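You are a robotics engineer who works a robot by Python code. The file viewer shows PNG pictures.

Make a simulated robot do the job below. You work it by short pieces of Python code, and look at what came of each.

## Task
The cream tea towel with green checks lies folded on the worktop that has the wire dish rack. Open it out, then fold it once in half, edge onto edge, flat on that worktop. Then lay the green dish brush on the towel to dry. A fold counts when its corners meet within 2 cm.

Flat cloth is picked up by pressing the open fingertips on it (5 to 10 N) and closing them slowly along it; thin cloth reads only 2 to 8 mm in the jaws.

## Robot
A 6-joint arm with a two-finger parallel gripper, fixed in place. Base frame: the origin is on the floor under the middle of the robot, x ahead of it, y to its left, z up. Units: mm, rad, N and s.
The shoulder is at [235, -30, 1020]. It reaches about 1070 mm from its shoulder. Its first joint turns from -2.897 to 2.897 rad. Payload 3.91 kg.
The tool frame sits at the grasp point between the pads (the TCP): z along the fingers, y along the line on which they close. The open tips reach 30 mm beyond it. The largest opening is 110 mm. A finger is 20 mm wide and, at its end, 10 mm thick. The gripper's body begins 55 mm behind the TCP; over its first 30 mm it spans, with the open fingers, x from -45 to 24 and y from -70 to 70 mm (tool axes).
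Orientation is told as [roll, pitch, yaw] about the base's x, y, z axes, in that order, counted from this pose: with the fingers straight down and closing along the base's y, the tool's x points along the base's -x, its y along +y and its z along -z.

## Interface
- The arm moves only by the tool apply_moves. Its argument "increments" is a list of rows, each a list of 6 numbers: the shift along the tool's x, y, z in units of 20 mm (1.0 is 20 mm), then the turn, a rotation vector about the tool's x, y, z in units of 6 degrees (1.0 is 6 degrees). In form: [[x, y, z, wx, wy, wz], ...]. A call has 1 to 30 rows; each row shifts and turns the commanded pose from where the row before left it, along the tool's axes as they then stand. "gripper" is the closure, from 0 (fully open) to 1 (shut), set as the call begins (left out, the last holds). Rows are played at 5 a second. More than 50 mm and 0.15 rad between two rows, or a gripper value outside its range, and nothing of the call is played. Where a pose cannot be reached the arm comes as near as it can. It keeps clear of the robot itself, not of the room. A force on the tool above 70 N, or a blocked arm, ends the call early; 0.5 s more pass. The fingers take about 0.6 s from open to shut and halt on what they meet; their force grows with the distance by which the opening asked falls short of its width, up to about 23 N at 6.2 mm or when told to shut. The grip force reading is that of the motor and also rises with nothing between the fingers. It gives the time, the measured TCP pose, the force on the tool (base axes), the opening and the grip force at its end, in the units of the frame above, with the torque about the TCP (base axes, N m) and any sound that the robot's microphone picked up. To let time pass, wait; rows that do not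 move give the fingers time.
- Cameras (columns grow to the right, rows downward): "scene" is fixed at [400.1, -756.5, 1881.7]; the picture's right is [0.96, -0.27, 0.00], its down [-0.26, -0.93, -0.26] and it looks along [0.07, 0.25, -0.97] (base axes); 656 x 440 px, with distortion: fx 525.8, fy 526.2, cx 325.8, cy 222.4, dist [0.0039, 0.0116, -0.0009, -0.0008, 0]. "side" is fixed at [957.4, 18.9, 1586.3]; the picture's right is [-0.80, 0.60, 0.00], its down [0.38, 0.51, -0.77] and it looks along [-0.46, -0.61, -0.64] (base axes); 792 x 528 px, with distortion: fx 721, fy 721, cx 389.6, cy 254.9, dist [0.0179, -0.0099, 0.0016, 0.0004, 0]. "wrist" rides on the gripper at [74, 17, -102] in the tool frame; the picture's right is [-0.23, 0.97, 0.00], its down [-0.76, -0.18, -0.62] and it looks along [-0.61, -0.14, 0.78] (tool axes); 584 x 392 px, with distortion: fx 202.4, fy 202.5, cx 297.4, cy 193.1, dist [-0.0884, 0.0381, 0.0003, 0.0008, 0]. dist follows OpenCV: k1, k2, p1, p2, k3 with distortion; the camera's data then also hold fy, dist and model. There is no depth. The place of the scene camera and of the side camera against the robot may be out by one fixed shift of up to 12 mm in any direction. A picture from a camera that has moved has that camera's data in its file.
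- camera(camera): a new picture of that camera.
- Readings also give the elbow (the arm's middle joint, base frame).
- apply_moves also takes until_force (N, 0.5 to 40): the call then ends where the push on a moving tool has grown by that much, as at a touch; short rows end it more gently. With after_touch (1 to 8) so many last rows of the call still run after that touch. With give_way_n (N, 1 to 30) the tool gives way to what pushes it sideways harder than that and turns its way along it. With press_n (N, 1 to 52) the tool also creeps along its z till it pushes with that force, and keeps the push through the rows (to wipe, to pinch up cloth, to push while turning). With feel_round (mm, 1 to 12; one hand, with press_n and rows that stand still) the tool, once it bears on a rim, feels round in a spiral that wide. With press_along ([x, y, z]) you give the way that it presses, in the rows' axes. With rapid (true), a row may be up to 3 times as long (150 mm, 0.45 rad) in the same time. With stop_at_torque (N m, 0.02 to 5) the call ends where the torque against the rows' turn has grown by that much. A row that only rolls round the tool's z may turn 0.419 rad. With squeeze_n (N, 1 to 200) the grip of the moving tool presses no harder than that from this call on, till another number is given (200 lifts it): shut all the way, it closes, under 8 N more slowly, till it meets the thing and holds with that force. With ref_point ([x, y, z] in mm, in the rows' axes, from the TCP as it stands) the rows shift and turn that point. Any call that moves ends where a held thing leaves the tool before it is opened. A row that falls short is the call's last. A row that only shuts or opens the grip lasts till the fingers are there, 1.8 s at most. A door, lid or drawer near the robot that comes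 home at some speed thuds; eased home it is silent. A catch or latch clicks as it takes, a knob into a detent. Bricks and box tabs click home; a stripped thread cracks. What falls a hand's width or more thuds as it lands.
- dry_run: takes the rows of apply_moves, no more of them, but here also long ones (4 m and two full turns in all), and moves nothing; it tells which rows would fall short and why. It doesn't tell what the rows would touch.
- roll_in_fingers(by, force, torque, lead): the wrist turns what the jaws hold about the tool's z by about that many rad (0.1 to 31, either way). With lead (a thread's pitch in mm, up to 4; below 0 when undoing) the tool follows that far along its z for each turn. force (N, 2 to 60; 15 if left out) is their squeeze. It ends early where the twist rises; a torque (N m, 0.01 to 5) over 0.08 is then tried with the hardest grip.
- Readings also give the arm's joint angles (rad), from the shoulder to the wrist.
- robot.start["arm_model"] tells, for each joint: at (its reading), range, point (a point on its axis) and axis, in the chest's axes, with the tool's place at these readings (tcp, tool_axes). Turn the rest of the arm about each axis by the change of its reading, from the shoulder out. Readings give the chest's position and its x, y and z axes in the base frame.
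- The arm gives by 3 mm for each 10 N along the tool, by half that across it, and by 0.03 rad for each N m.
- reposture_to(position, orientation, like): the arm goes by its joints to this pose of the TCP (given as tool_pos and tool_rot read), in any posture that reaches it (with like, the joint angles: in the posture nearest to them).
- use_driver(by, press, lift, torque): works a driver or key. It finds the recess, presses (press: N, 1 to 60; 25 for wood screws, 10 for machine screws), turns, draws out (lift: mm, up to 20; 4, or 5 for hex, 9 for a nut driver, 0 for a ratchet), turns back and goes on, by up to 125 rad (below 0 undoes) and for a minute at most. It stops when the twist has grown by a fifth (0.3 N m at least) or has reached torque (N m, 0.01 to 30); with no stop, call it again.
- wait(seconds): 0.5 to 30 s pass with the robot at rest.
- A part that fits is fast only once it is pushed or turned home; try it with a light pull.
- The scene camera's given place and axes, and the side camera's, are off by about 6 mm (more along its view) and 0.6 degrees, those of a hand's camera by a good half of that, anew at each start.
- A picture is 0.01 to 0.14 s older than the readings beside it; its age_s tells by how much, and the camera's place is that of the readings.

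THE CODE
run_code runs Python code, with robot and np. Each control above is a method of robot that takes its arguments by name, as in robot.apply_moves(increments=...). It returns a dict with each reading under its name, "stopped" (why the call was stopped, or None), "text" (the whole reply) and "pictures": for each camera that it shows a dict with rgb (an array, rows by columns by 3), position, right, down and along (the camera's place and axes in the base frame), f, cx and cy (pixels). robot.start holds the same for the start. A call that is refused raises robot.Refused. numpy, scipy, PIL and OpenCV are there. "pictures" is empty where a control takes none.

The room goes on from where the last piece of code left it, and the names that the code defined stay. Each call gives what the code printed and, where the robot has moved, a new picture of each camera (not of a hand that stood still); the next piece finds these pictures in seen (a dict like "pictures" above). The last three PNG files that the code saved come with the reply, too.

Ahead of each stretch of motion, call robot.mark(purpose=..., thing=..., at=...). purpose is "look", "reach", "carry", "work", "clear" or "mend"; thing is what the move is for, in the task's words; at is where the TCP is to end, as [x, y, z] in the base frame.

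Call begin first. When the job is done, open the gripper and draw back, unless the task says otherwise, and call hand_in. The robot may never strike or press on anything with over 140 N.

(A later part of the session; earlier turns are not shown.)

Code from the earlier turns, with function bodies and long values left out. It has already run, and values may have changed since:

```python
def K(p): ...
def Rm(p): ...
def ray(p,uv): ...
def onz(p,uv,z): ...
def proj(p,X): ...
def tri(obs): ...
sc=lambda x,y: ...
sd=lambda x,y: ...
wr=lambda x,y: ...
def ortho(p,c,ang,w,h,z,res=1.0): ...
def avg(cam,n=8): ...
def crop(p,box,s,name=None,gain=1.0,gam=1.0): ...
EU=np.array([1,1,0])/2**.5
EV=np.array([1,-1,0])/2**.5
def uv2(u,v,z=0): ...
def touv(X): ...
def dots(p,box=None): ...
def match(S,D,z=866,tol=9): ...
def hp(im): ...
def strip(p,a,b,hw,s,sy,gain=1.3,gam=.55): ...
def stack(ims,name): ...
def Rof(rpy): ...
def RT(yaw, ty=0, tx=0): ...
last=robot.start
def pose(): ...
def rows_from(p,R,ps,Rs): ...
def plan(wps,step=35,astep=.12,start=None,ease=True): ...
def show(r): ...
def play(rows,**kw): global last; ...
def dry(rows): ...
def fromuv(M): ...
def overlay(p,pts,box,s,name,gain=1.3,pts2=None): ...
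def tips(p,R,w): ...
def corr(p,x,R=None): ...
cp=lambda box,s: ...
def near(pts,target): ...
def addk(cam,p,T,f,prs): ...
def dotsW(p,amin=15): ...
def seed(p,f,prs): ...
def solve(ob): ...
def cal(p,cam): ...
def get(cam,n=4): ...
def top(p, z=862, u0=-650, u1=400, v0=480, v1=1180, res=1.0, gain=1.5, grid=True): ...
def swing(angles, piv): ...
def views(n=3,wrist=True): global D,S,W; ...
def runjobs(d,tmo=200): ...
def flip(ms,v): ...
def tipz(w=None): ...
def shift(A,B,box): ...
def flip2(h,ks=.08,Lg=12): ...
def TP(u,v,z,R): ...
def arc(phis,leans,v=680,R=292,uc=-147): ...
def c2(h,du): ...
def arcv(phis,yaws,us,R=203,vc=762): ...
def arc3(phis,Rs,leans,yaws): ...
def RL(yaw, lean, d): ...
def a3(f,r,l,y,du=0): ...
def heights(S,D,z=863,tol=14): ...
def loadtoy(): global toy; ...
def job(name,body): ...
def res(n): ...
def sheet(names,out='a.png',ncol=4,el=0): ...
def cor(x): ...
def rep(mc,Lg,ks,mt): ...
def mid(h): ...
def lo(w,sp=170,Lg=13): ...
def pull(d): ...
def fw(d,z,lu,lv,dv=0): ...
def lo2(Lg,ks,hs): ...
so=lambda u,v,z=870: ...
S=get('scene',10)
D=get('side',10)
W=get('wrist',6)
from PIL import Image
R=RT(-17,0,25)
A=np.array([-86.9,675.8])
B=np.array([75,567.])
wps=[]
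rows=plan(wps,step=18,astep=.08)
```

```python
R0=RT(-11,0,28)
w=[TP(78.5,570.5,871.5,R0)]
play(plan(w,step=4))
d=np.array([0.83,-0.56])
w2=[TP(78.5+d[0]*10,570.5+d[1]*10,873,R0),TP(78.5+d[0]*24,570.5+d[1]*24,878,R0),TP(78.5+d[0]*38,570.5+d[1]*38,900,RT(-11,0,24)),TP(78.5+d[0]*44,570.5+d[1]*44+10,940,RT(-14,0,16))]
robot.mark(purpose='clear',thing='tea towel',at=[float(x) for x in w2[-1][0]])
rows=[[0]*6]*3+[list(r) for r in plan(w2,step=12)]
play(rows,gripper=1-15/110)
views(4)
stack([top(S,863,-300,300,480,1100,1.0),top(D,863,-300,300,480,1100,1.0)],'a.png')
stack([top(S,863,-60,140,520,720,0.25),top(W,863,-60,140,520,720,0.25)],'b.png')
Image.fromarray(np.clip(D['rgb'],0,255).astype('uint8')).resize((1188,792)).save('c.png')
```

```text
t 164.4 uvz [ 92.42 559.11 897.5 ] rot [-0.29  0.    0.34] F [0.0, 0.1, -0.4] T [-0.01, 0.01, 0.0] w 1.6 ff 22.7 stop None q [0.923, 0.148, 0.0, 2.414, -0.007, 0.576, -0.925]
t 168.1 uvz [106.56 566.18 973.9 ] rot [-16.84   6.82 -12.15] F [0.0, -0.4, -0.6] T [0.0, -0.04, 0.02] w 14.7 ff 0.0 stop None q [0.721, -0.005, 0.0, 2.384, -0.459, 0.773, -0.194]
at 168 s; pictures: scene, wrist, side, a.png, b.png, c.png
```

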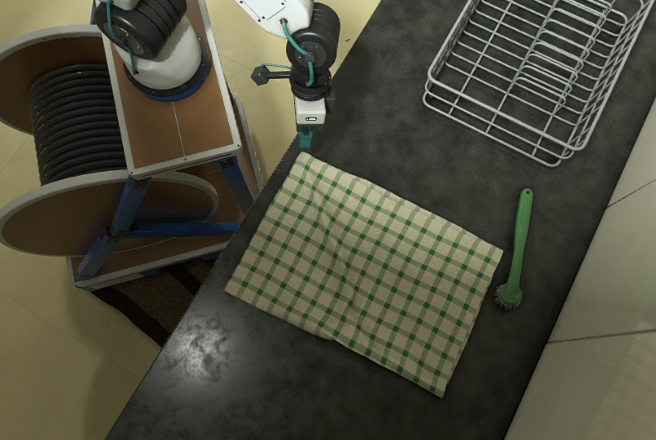

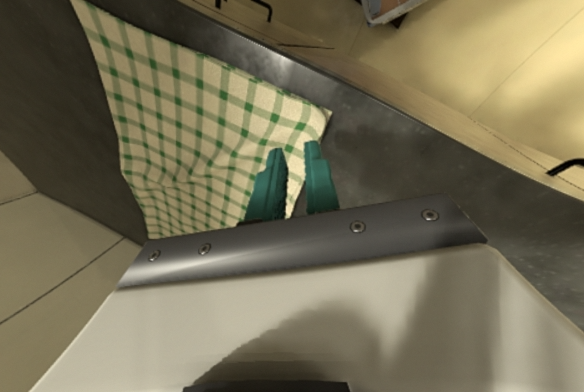

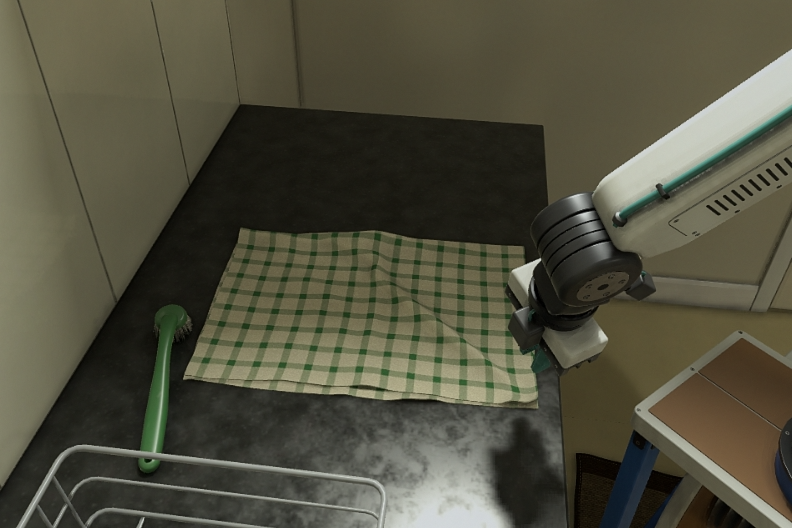

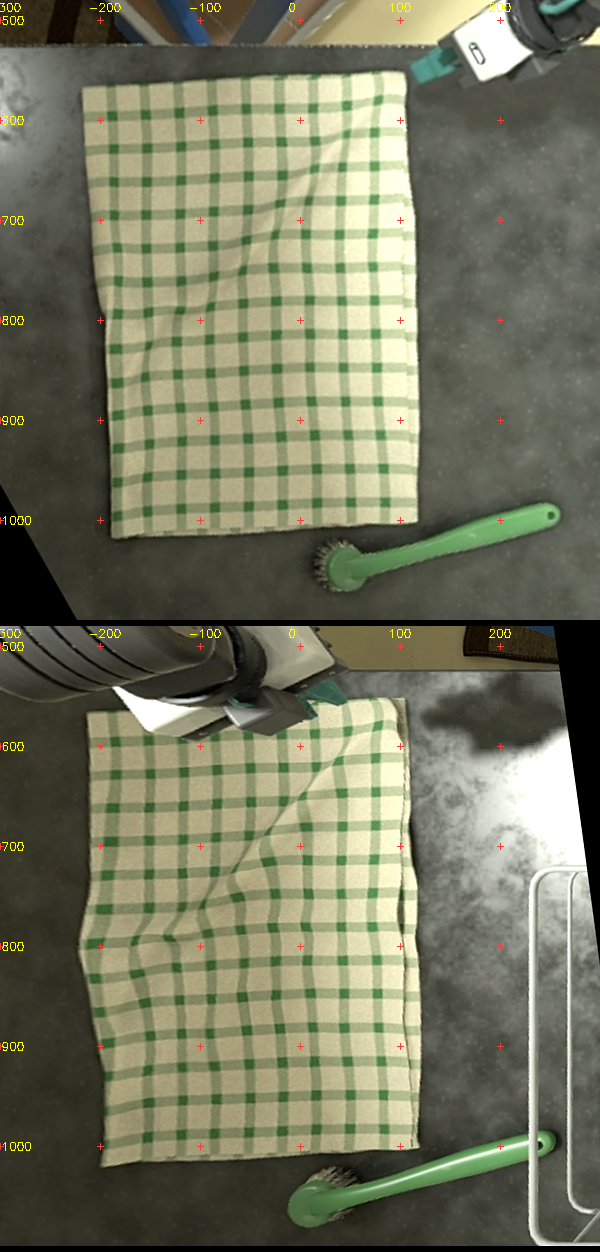

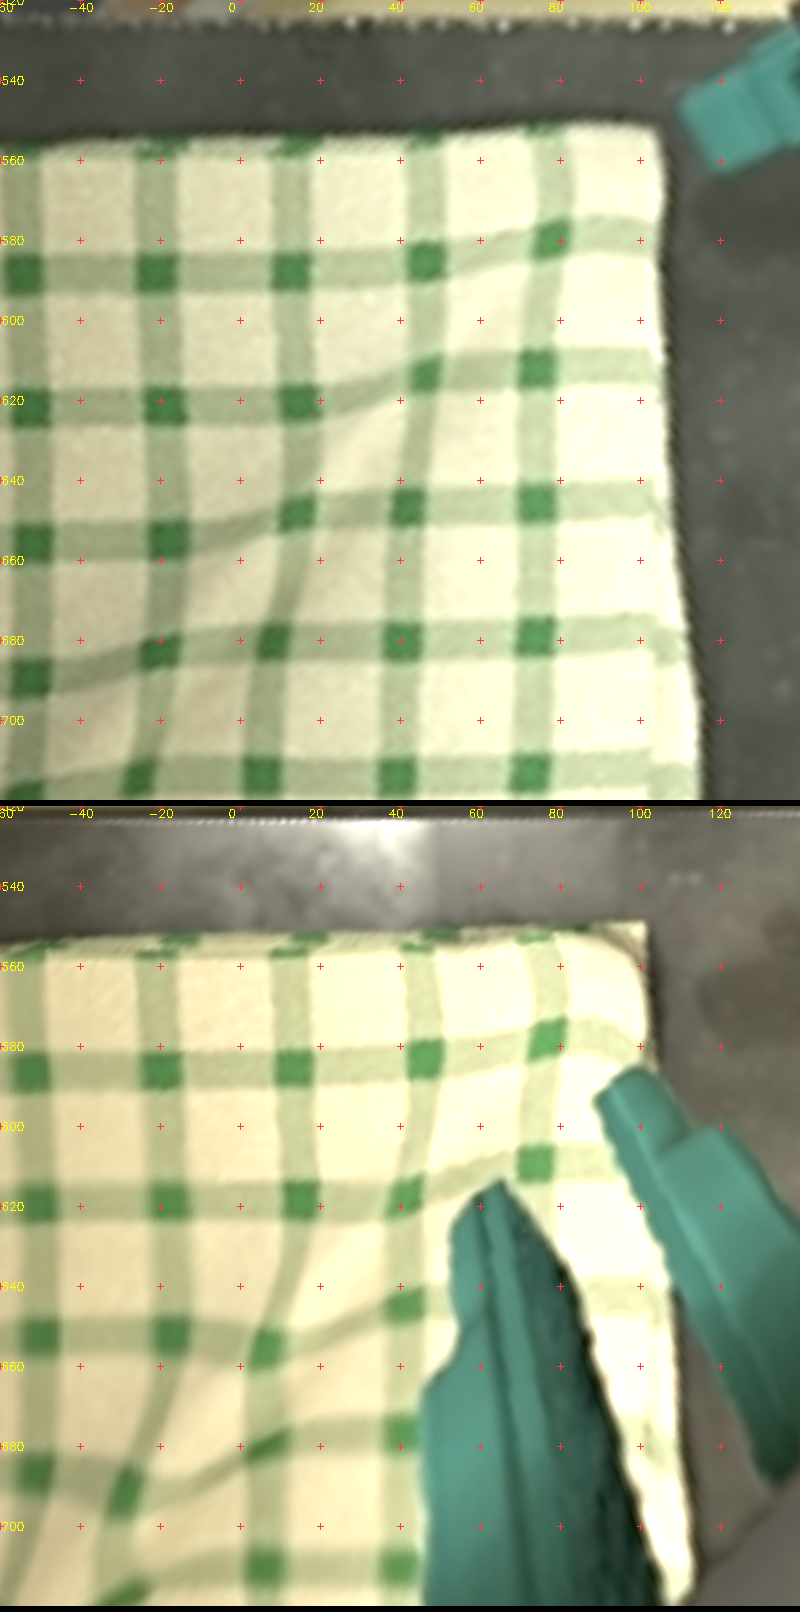

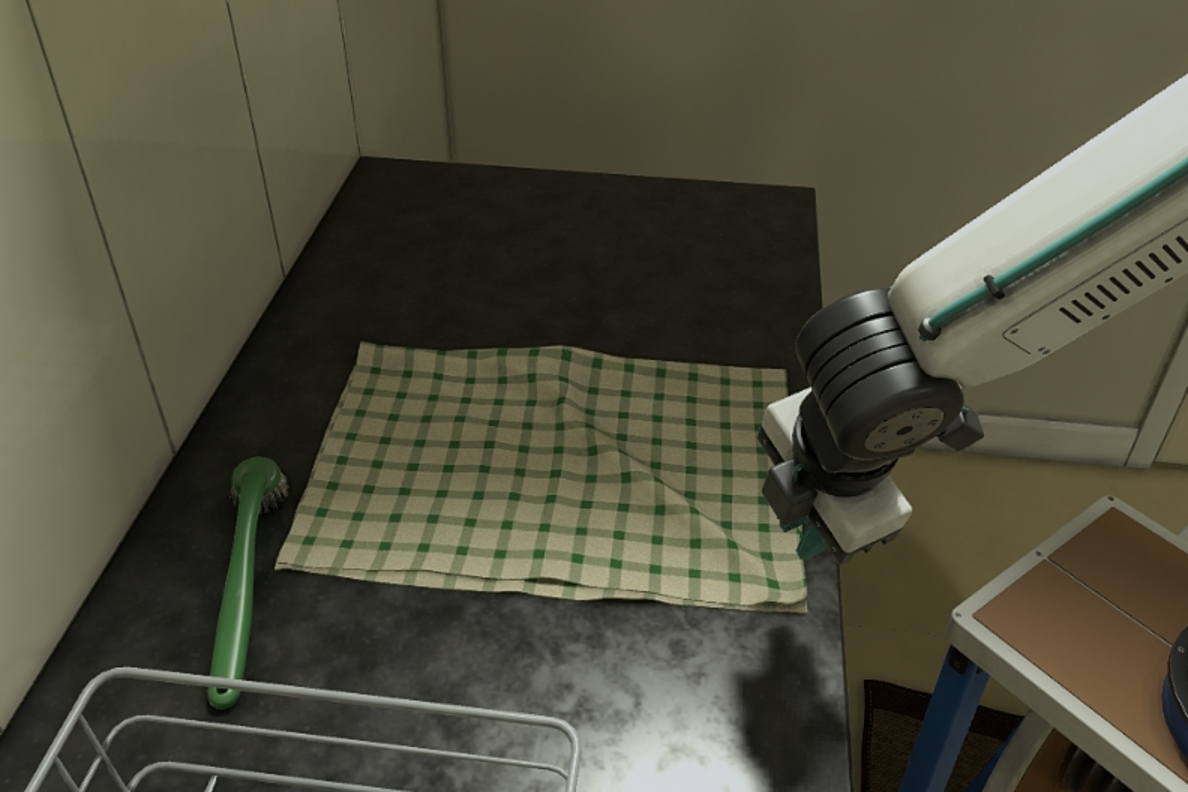

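```python
R0=np.diag([-1.,1,-1])
print(RT(-17,0,25)); print(pose()); print(last['text'])
views(6)
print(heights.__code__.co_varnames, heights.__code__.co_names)
h=heights(S,D)
print(h if h is None else np.round(np.array(h),0))
```

```text
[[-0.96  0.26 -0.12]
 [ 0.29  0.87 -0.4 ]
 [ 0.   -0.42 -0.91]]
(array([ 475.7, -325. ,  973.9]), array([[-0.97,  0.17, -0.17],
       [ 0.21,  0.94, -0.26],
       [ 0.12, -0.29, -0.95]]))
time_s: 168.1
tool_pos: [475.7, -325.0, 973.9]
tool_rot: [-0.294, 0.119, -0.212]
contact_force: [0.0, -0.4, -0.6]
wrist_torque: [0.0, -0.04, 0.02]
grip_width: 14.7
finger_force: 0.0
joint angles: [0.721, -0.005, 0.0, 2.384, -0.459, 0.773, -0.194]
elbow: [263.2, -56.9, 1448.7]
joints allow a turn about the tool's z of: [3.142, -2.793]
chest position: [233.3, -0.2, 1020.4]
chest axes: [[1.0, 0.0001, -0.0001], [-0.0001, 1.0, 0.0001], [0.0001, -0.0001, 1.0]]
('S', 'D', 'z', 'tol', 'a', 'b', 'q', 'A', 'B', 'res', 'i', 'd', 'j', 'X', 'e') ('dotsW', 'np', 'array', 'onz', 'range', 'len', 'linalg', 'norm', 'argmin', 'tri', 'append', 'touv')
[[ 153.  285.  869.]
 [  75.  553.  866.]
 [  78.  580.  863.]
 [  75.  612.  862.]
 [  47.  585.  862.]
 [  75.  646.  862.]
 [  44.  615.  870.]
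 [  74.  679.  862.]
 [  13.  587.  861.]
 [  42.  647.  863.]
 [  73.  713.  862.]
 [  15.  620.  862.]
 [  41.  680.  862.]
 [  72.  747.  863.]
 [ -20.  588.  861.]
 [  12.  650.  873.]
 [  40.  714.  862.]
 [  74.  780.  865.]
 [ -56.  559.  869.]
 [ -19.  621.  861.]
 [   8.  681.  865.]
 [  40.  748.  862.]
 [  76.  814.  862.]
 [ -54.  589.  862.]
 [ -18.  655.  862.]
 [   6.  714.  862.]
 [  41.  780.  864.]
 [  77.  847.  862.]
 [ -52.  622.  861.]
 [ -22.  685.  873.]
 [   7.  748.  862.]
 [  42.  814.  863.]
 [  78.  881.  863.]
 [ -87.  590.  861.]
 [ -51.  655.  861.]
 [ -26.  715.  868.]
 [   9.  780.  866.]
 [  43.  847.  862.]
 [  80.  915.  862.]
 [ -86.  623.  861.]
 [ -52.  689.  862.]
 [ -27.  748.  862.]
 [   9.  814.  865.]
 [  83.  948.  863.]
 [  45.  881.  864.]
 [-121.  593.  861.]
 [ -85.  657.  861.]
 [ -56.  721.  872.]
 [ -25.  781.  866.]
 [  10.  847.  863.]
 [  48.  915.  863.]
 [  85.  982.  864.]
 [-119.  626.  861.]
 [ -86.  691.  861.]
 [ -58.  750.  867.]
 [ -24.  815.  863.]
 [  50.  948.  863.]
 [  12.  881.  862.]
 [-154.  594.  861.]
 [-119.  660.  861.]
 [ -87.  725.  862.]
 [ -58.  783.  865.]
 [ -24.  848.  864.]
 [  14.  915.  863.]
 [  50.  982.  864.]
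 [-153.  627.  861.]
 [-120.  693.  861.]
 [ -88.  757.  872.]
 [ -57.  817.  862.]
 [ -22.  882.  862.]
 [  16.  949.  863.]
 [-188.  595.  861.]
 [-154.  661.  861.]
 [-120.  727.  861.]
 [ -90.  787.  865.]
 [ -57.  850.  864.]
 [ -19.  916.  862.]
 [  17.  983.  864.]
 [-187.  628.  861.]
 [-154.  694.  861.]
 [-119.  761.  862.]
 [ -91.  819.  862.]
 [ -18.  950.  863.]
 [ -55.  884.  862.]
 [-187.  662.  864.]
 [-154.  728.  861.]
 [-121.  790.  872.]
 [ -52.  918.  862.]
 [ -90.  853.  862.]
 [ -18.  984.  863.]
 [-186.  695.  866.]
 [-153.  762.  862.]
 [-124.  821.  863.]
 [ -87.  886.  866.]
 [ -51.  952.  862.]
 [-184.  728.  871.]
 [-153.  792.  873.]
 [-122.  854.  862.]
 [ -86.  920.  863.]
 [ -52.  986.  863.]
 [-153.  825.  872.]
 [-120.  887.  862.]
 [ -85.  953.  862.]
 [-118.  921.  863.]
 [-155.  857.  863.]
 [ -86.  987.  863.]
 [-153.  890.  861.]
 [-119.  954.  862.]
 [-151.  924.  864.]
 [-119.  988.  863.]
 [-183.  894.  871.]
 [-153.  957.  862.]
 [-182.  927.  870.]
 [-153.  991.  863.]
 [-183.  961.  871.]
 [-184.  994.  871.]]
at 168 s; pictures: none, as the robot has not moved
```

```python
views(10)
stack([top(S,862,-220,140,975,1045,0.25),top(D,862,-220,140,975,1045,0.25),top(S,862,-230,130,535,605,0.25),top(W,862,-230,130,535,605,0.25)],'a.png')
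a=top(S,862,-250,-120,540,1040,0.4); b=top(D,862,-250,-120,540,1040,0.4); c=top(W,862,-250,-120,540,1040,0.4)
def hs(ims,name):
    ims=[np.array(i) for i in ims]
    Image.fromarray(np.hstack(ims).astype('uint8')).save(name)
hs([a,b,c],'b.png')
crop(D,(170,210,330,400),6,'c.png',1.6)
```

```text
at 168 s; pictures: a.png, b.png, c.png
```

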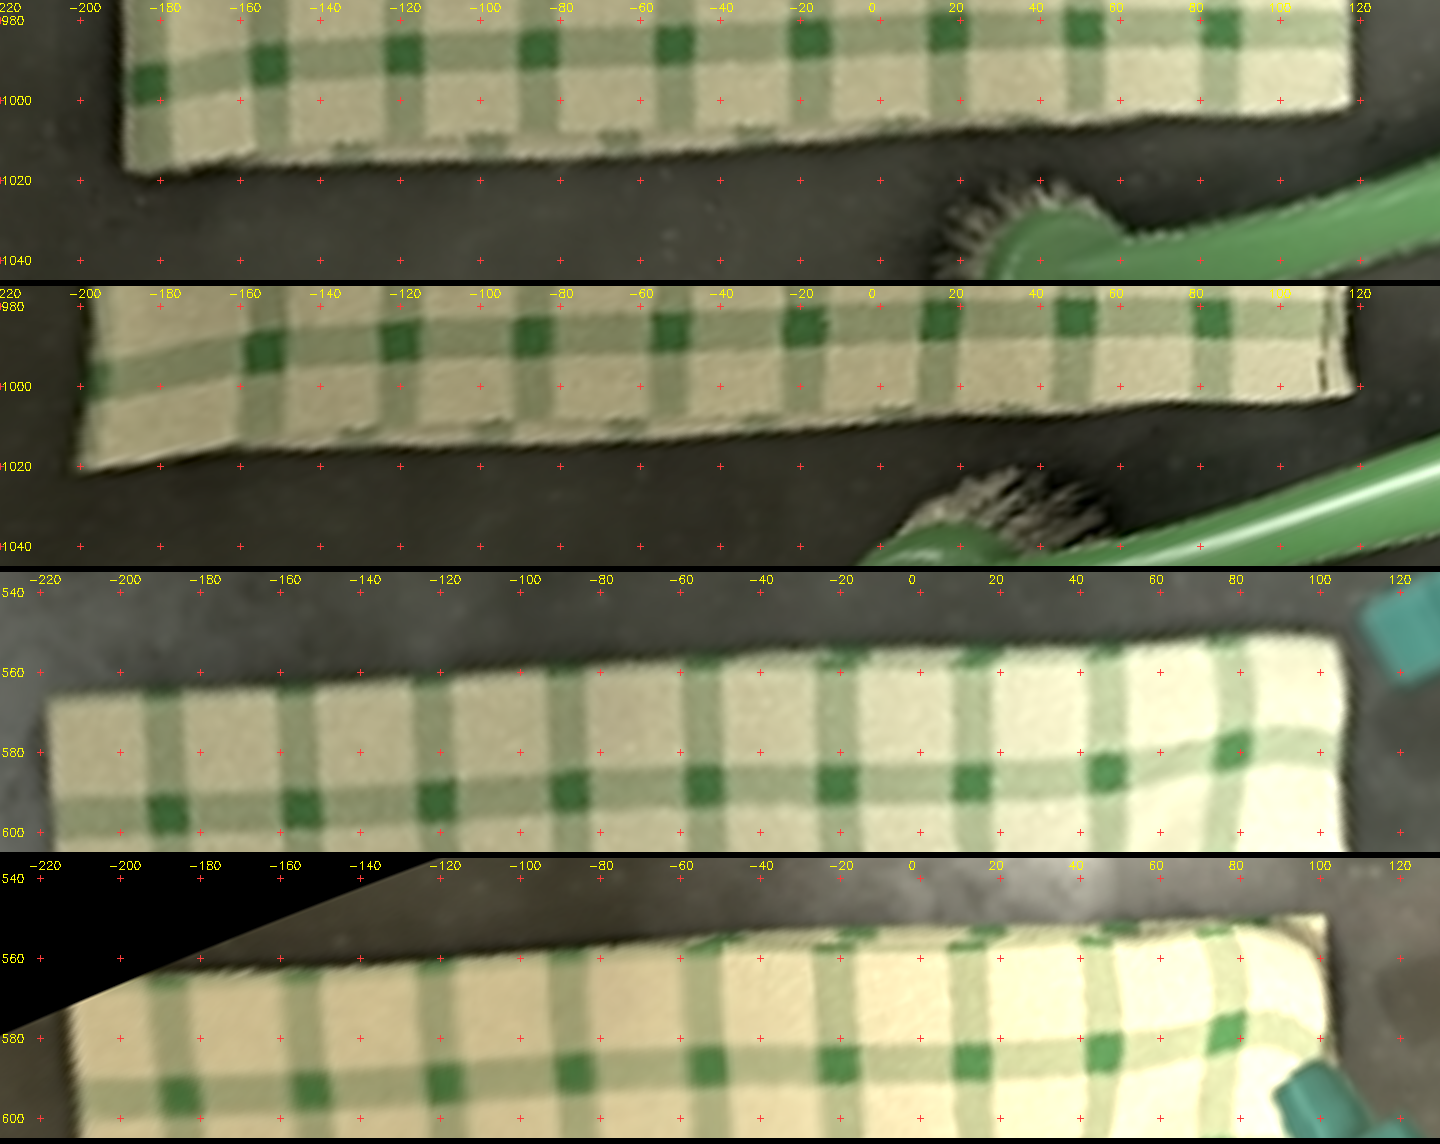

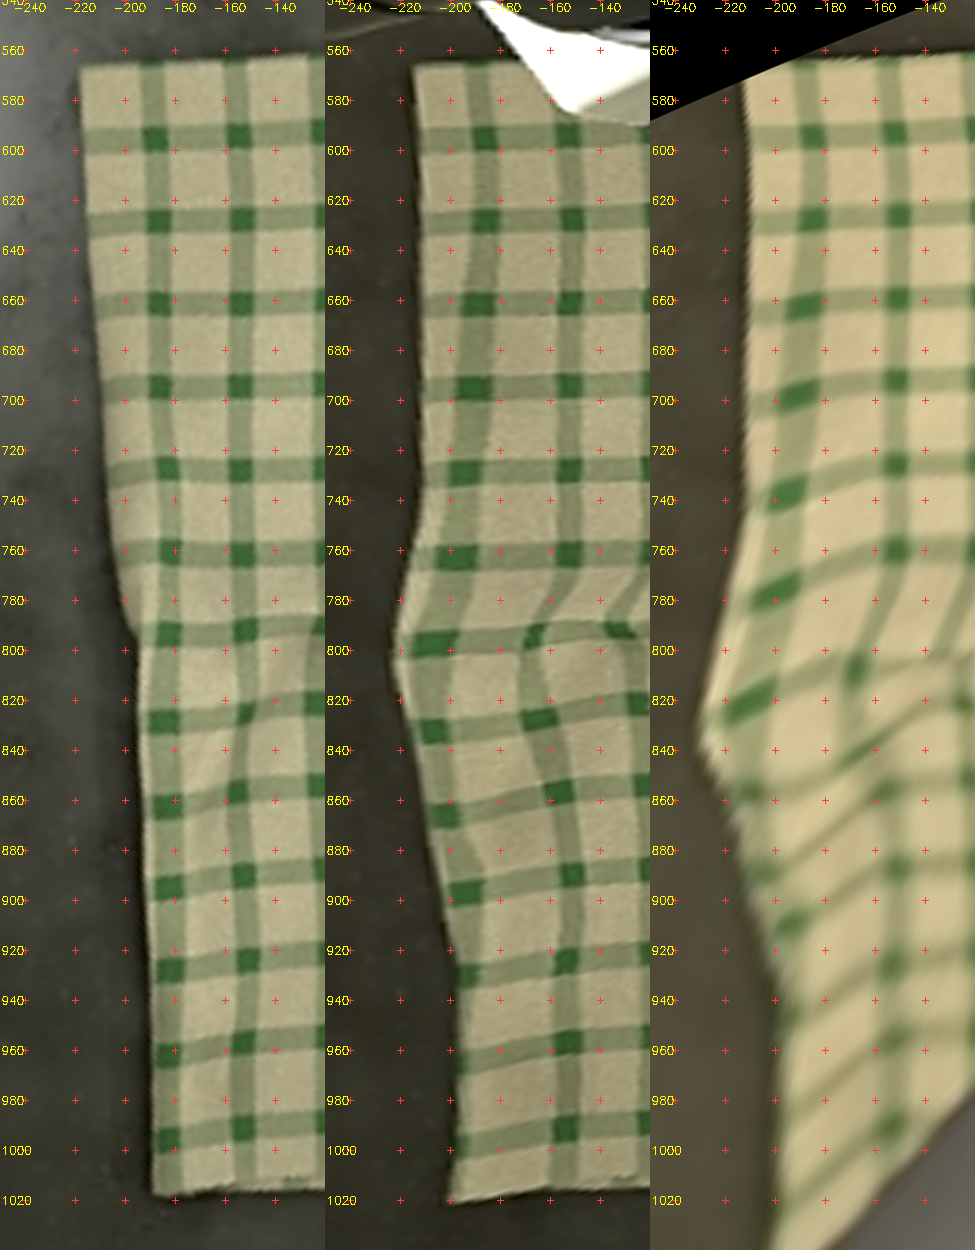

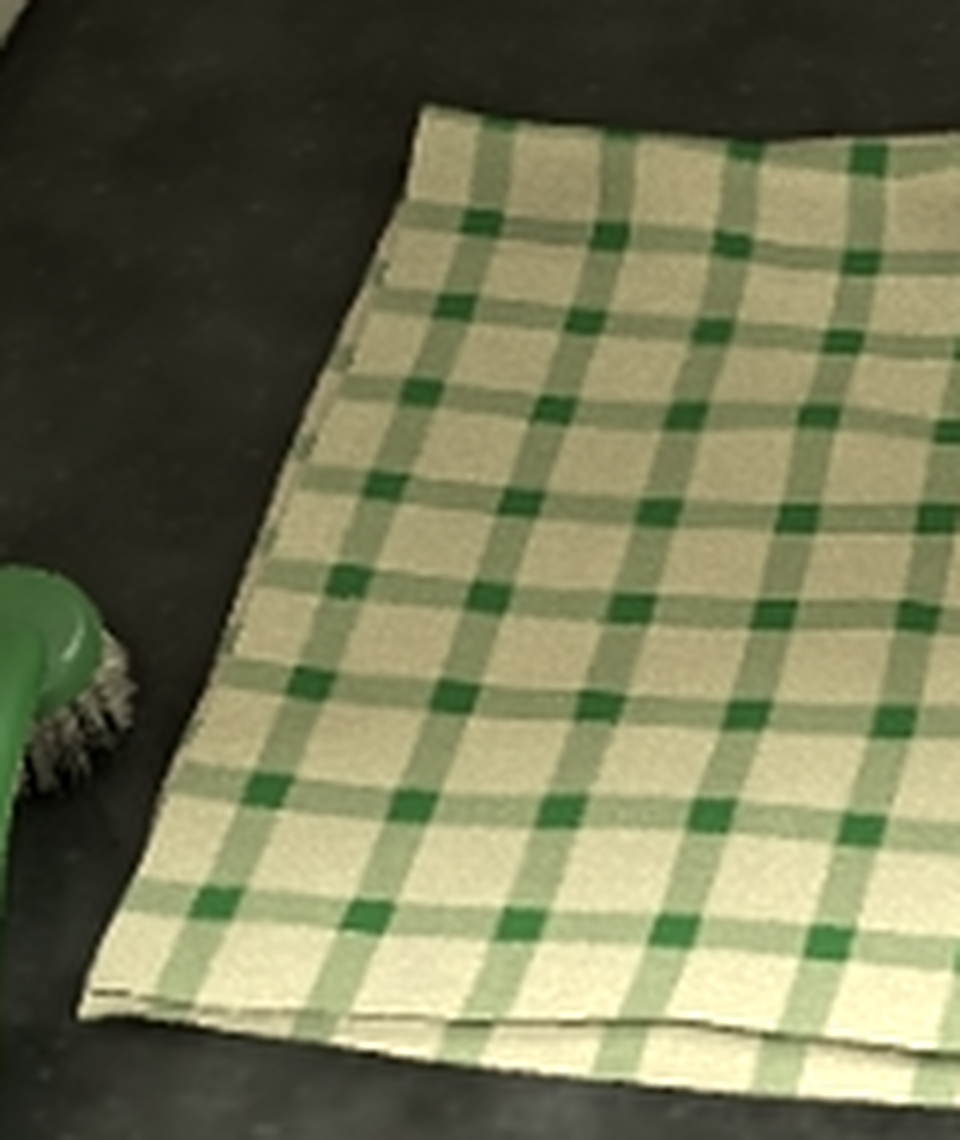

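```python
Rp=RL(45,25,(-1,0))
print(Rp, Rp[:,2]@EU, Rp[:,2]@EV, 'x',Rp[:,0]@EU,Rp[:,0]@EV)
wps=[TP(-40,670,965,RL(15,8,(-1,0))),TP(-215,800,920,Rp)]
rows=plan(wps,step=35,astep=.12)
print(len(rows)); dry(rows)
```

```text
[[-0.64 -0.71 -0.3 ]
 [-0.64  0.71 -0.3 ]
 [ 0.42  0.   -0.91]] -0.4226182617406994 9.469537376107712e-18 x -0.9063077870366499 9.588582474652423e-17
14
every row is in reach
at 168 s; pictures: scene, wrist, side
```

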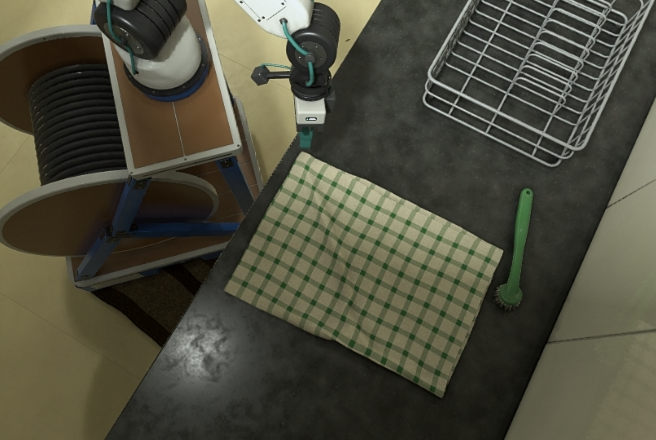

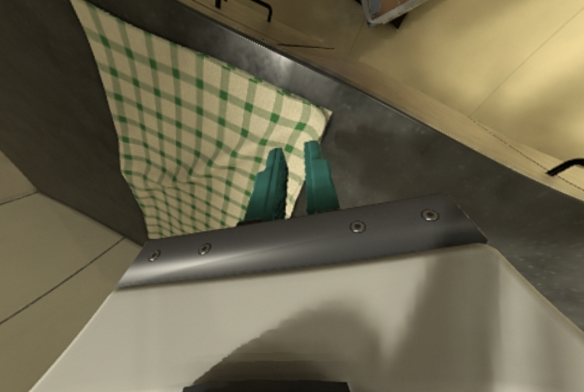

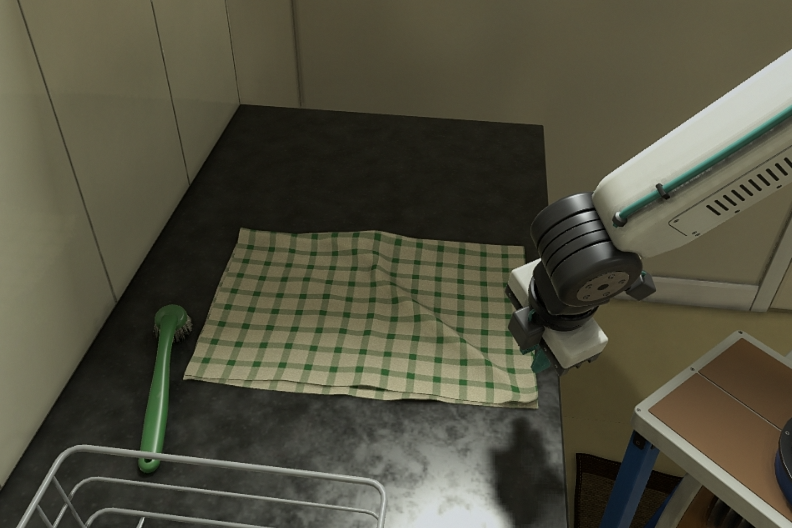

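```python
Rp=RL(45,25,(1,0))
print(Rp[:,2]@EU, Rp[:,2]@EV, 'x',Rp[:,0]@EU,Rp[:,0]@EV)
wps=[TP(-40,670,960,RL(15,8,(1,0))),TP(-212,800,912,Rp)]
rows=plan(wps,step=35,astep=.12)
r=robot.dry_run(increments=[list(map(float,x)) for x in rows]); print(r['text'][:200])
robot.mark(purpose='reach',thing='tea towel (hump at the fold)',at=[float(x) for x in wps[-1][0]])
play(rows)
views(6)
Image.fromarray(np.clip(W['rgb']*1.3,0,255).astype('uint8')).resize((1460,980),Image.BICUBIC).save('b.png')
```

```text
0.4226182617406994 -9.469537376107712e-18 x -0.9063077870366499 9.588582474652423e-17
every row is in reach
t 171.3 uvz [-224.93  797.97  936.5 ] rot [  0.06 -24.87  44.69] F [-0.3, -0.4, 0.1] T [0.02, 0.01, -0.04] w 14.7 ff 0.0 stop None q [1.426, 0.867, 0.0, 1.138, 0.349, 1.415, -2.309]
at 171 s; pictures: scene, wrist, side, b.png
```

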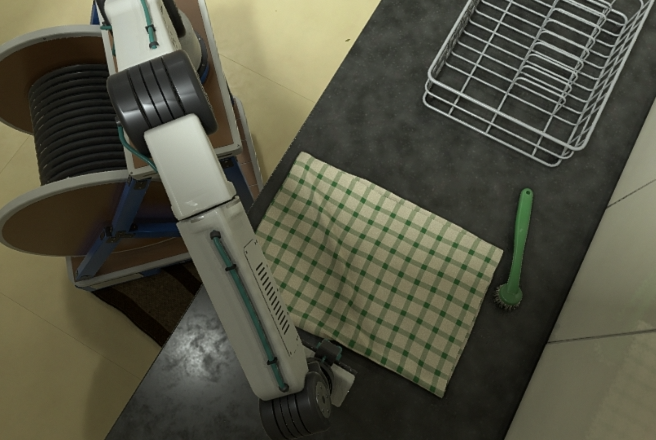

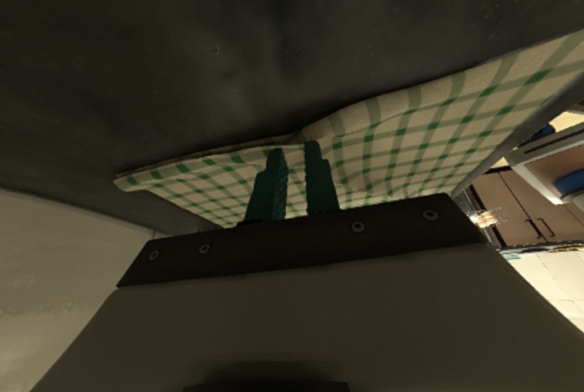

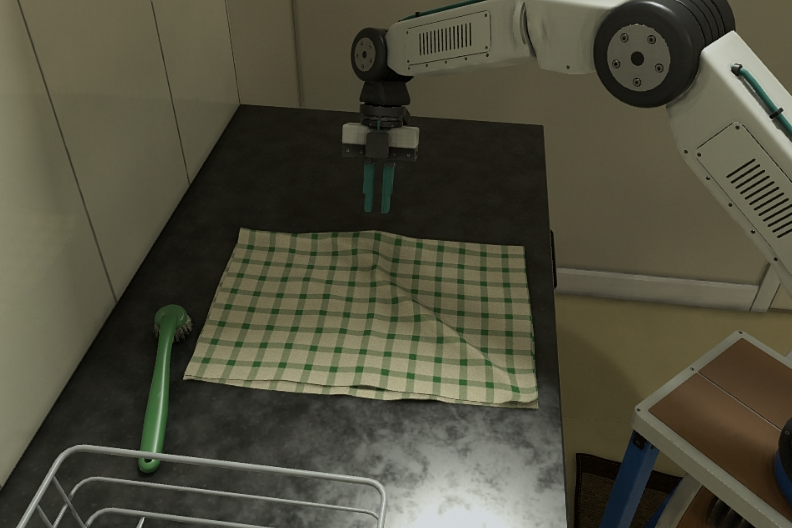

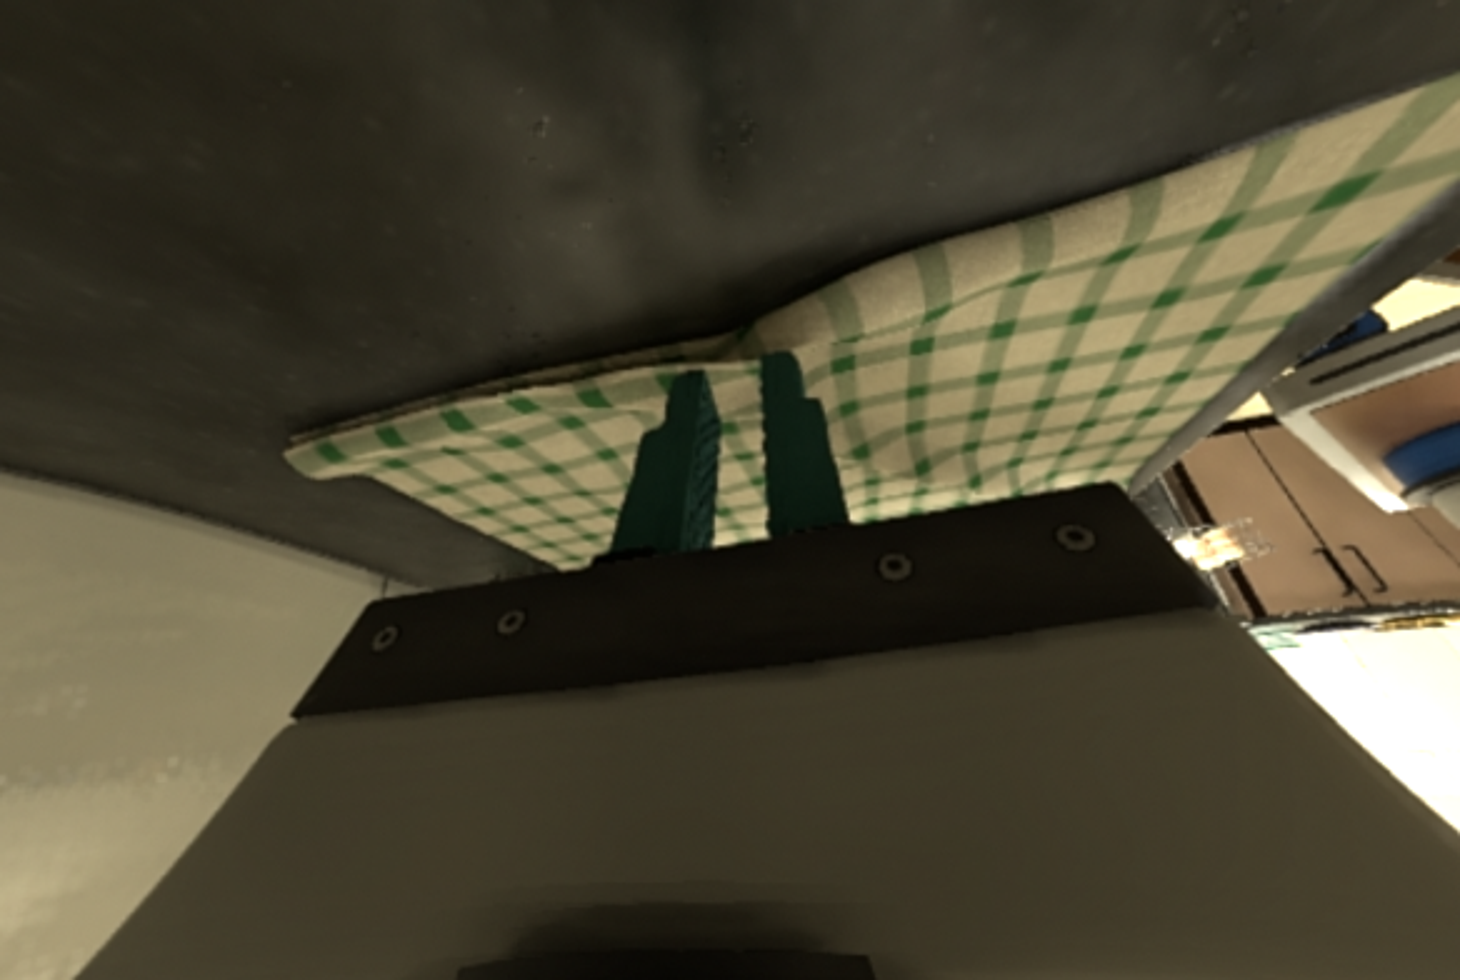

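```python
views(16)
im=np.clip(W['rgb'][60:210,100:480].astype(float)/255,0,1)**0.6*330
im=Image.fromarray(np.clip(im,0,255).astype('uint8')).resize((380*4,150*4),Image.BICUBIC).rotate(180)
im.save('a.png')
im=np.clip(W['rgb'][90:170,230:400].astype(float)/255,0,1)**0.6*350
im=Image.fromarray(np.clip(im,0,255).astype('uint8')).resize((170*8,80*8),Image.BICUBIC).rotate(180)
im.save('b.png')
stack([top(W,860,-260,-120,660,1040,0.35,2.5)],'c.png')
print(touv(W['position']))
```

```text
[-332.67  778.96  998.79]
at 171 s; pictures: a.png, b.png, c.png
```

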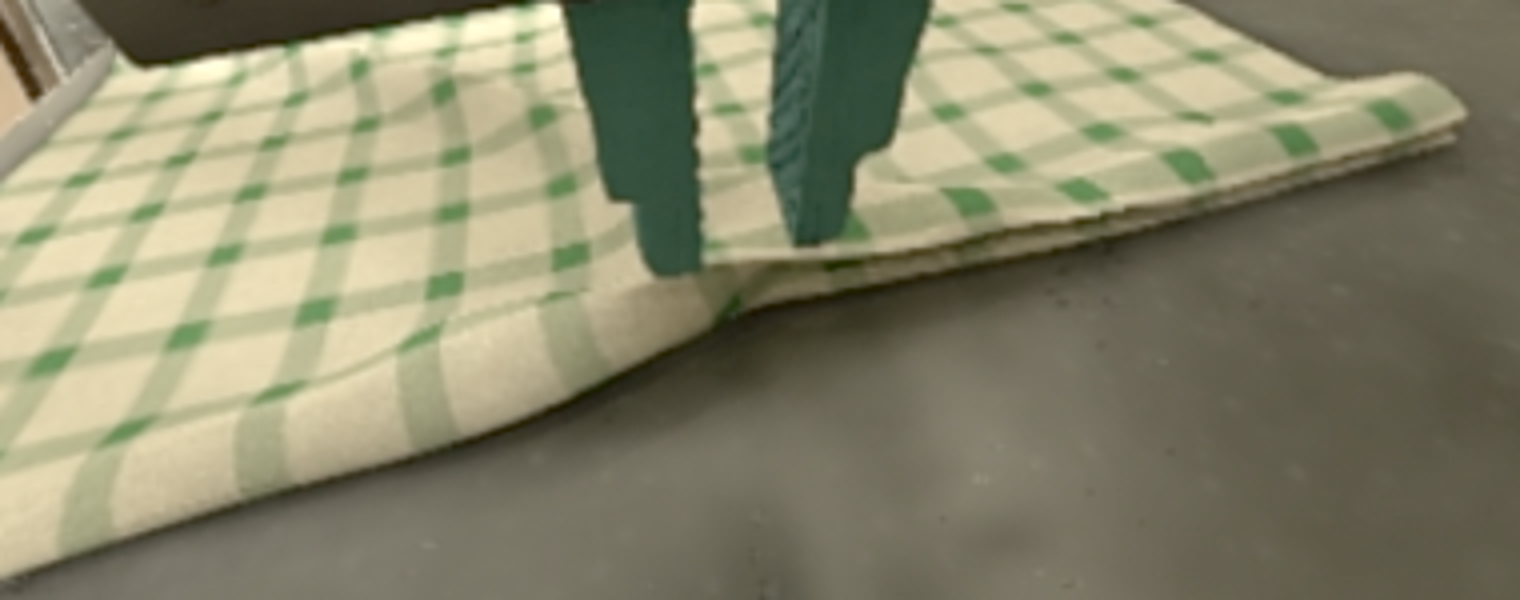

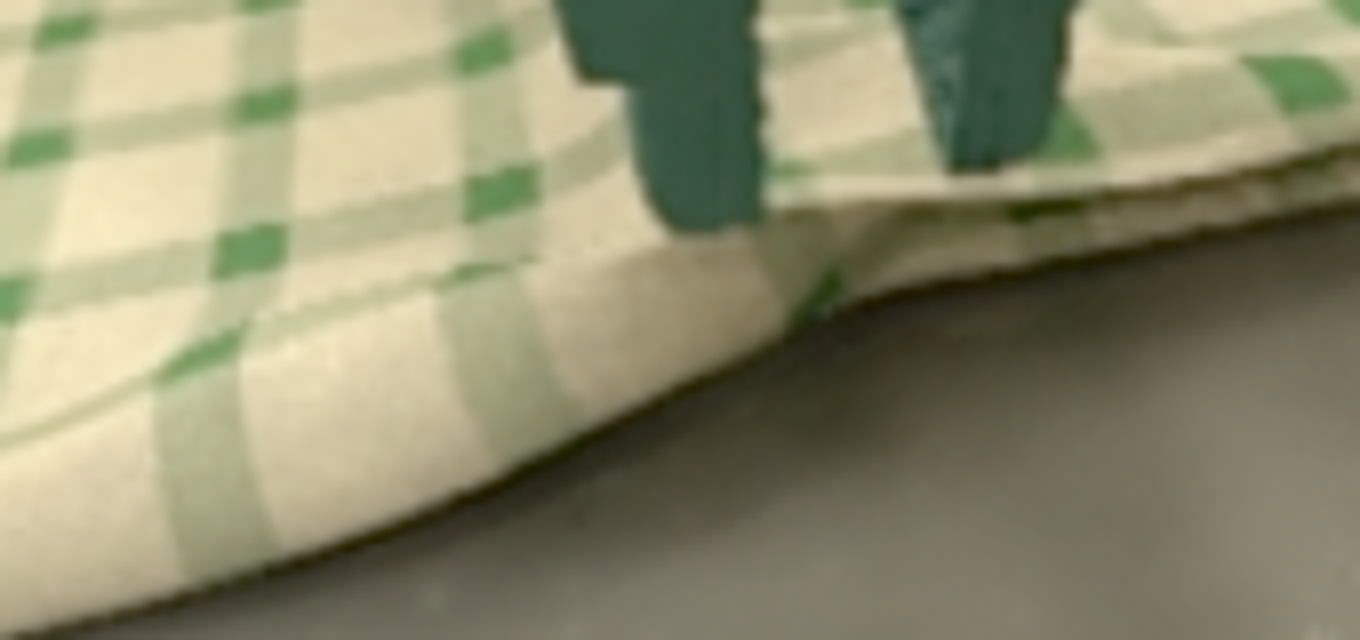

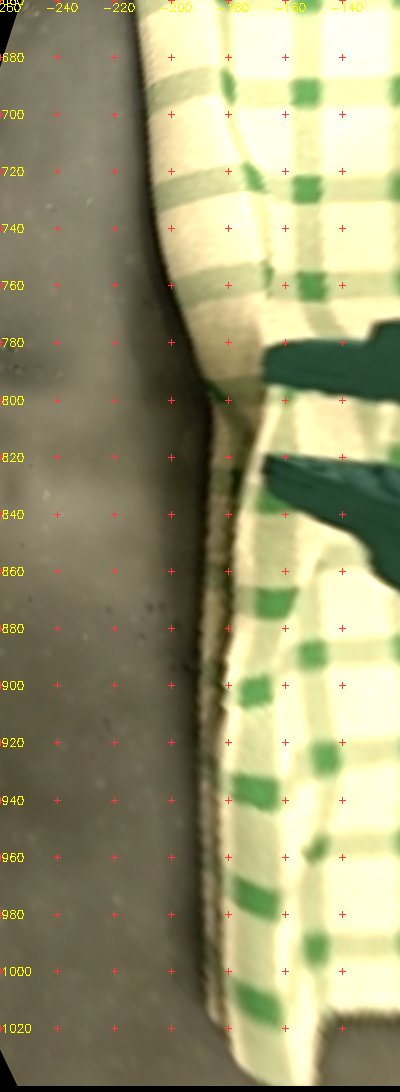

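```python
Rq=RL(45,10,(1,0))
wps=[TP(-194,774,890,Rq)]
robot.mark(purpose='work',thing='tea towel (pat the fold flat)',at=[float(x) for x in TP(-195,776,864,Rq)[0]])
play(plan(wps,step=20,astep=.1))
rows=plan([TP(-195,776,861,Rq)],step=4,ease=False)
play(rows,until_force=2.0)
print(tipz())
views(8)
def wz(name):
    im=np.clip(W['rgb'][40:220,80:500].astype(float)/255,0,1)**0.6*330
    Image.fromarray(np.clip(im,0,255).astype('uint8')).resize((420*3,180*3),Image.BICUBIC).rotate(180).save(name)
wz('a.png')
crop(D,(220,190,540,330),4,'b.png',1.6)
```

```text
t 172.7 uvz [-198.84  774.14  920.3 ] rot [ -0.23 -10.31  45.15] F [0.0, 0.7, 0.0] T [0.0, 0.01, 0.02] w 14.7 ff 0.1 stop None q [1.361, 0.716, 0.0, 1.421, 0.173, 1.11, -2.234]
t 175.1 uvz [-202.73  775.2   891.4 ] rot [  0.34 -10.26  45.03] F [-0.5, -0.3, -0.1] T [-0.01, 0.0, 0.02] w 14.7 ff 0.2 stop stopped in row 8: the force on the tool changed by as much as was asked; the commanded pose now lies on the row's line, as far along as the tool got q [1.361, 0.756, 0.0, 1.419, 0.166, 1.075, -2.236]
[[-197.37  784.37  861.82]
 [-197.4   765.67  861.94]]
at 175 s; pictures: scene, wrist, side, a.png, b.png
```

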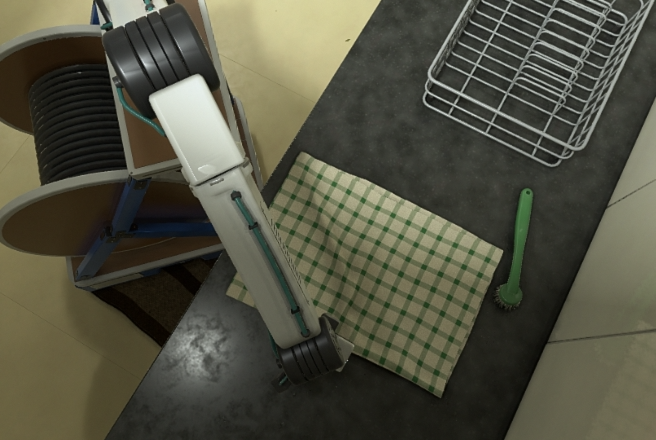

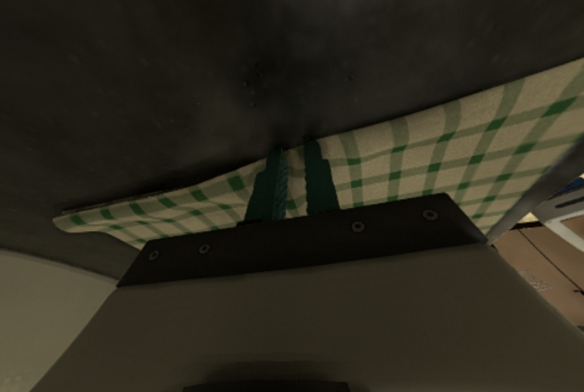

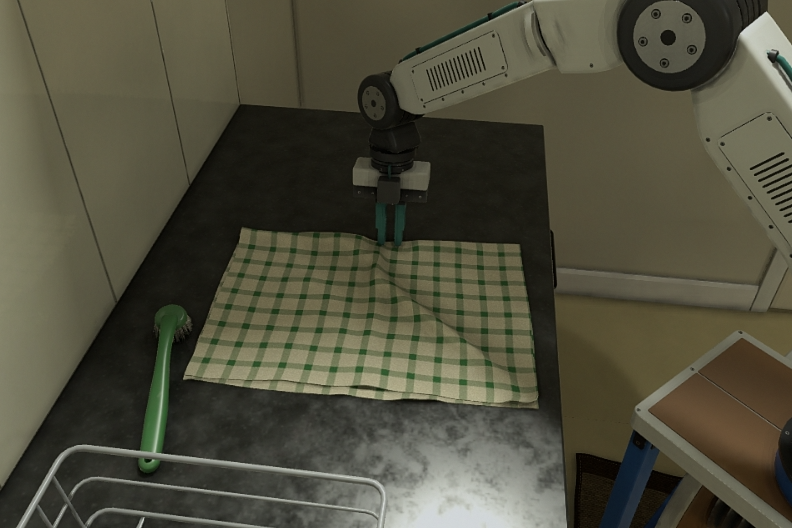

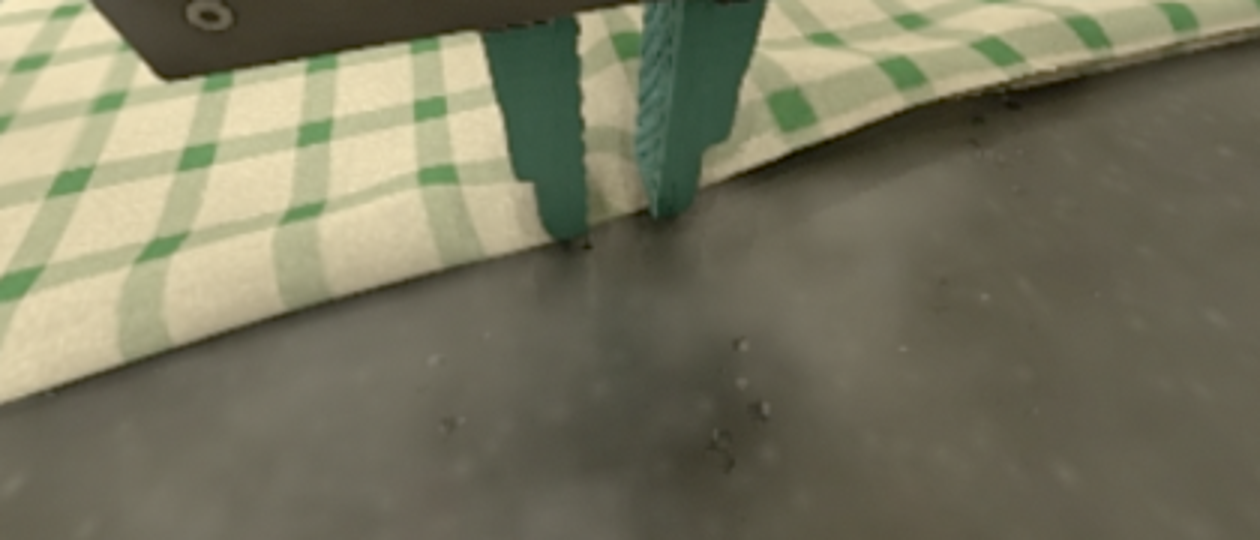

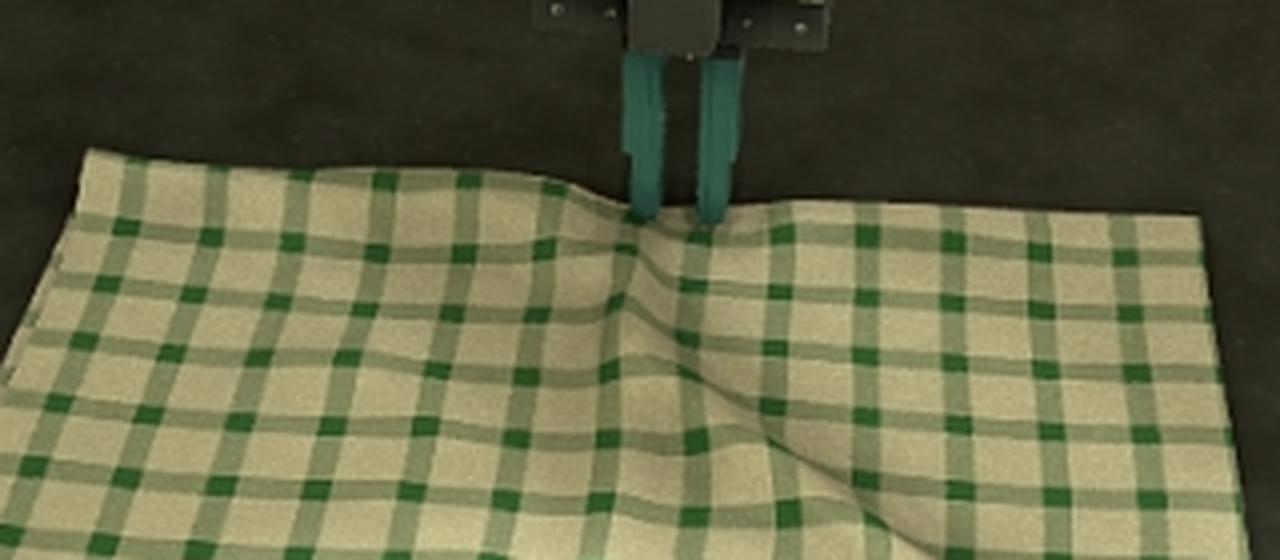

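```python
Rq=RL(45,8,(1,0))
wps=[TP(-196,778,880,Rq),TP(-194,800,894,Rq),TP(-192,822,893,Rq)]
play(plan(wps,step=14))
views(8)
wz('a.png')
crop(D,(220,190,540,330),4,'b.png',1.6)
stack([top(W,860,-260,-120,660,1040,0.35,2.5)],'c.png')
```

```text
t 176.7 uvz [-194.45  823.21  922.6 ] rot [-0.11 -7.73 45.09] F [0.2, -0.2, 0.0] T [0.01, 0.01, -0.03] w 14.7 ff 0.1 stop None q [1.309, 0.791, 0.0, 1.272, 0.129, 1.147, -2.154]
at 177 s; pictures: scene, wrist, side, a.png, b.png, c.png
```

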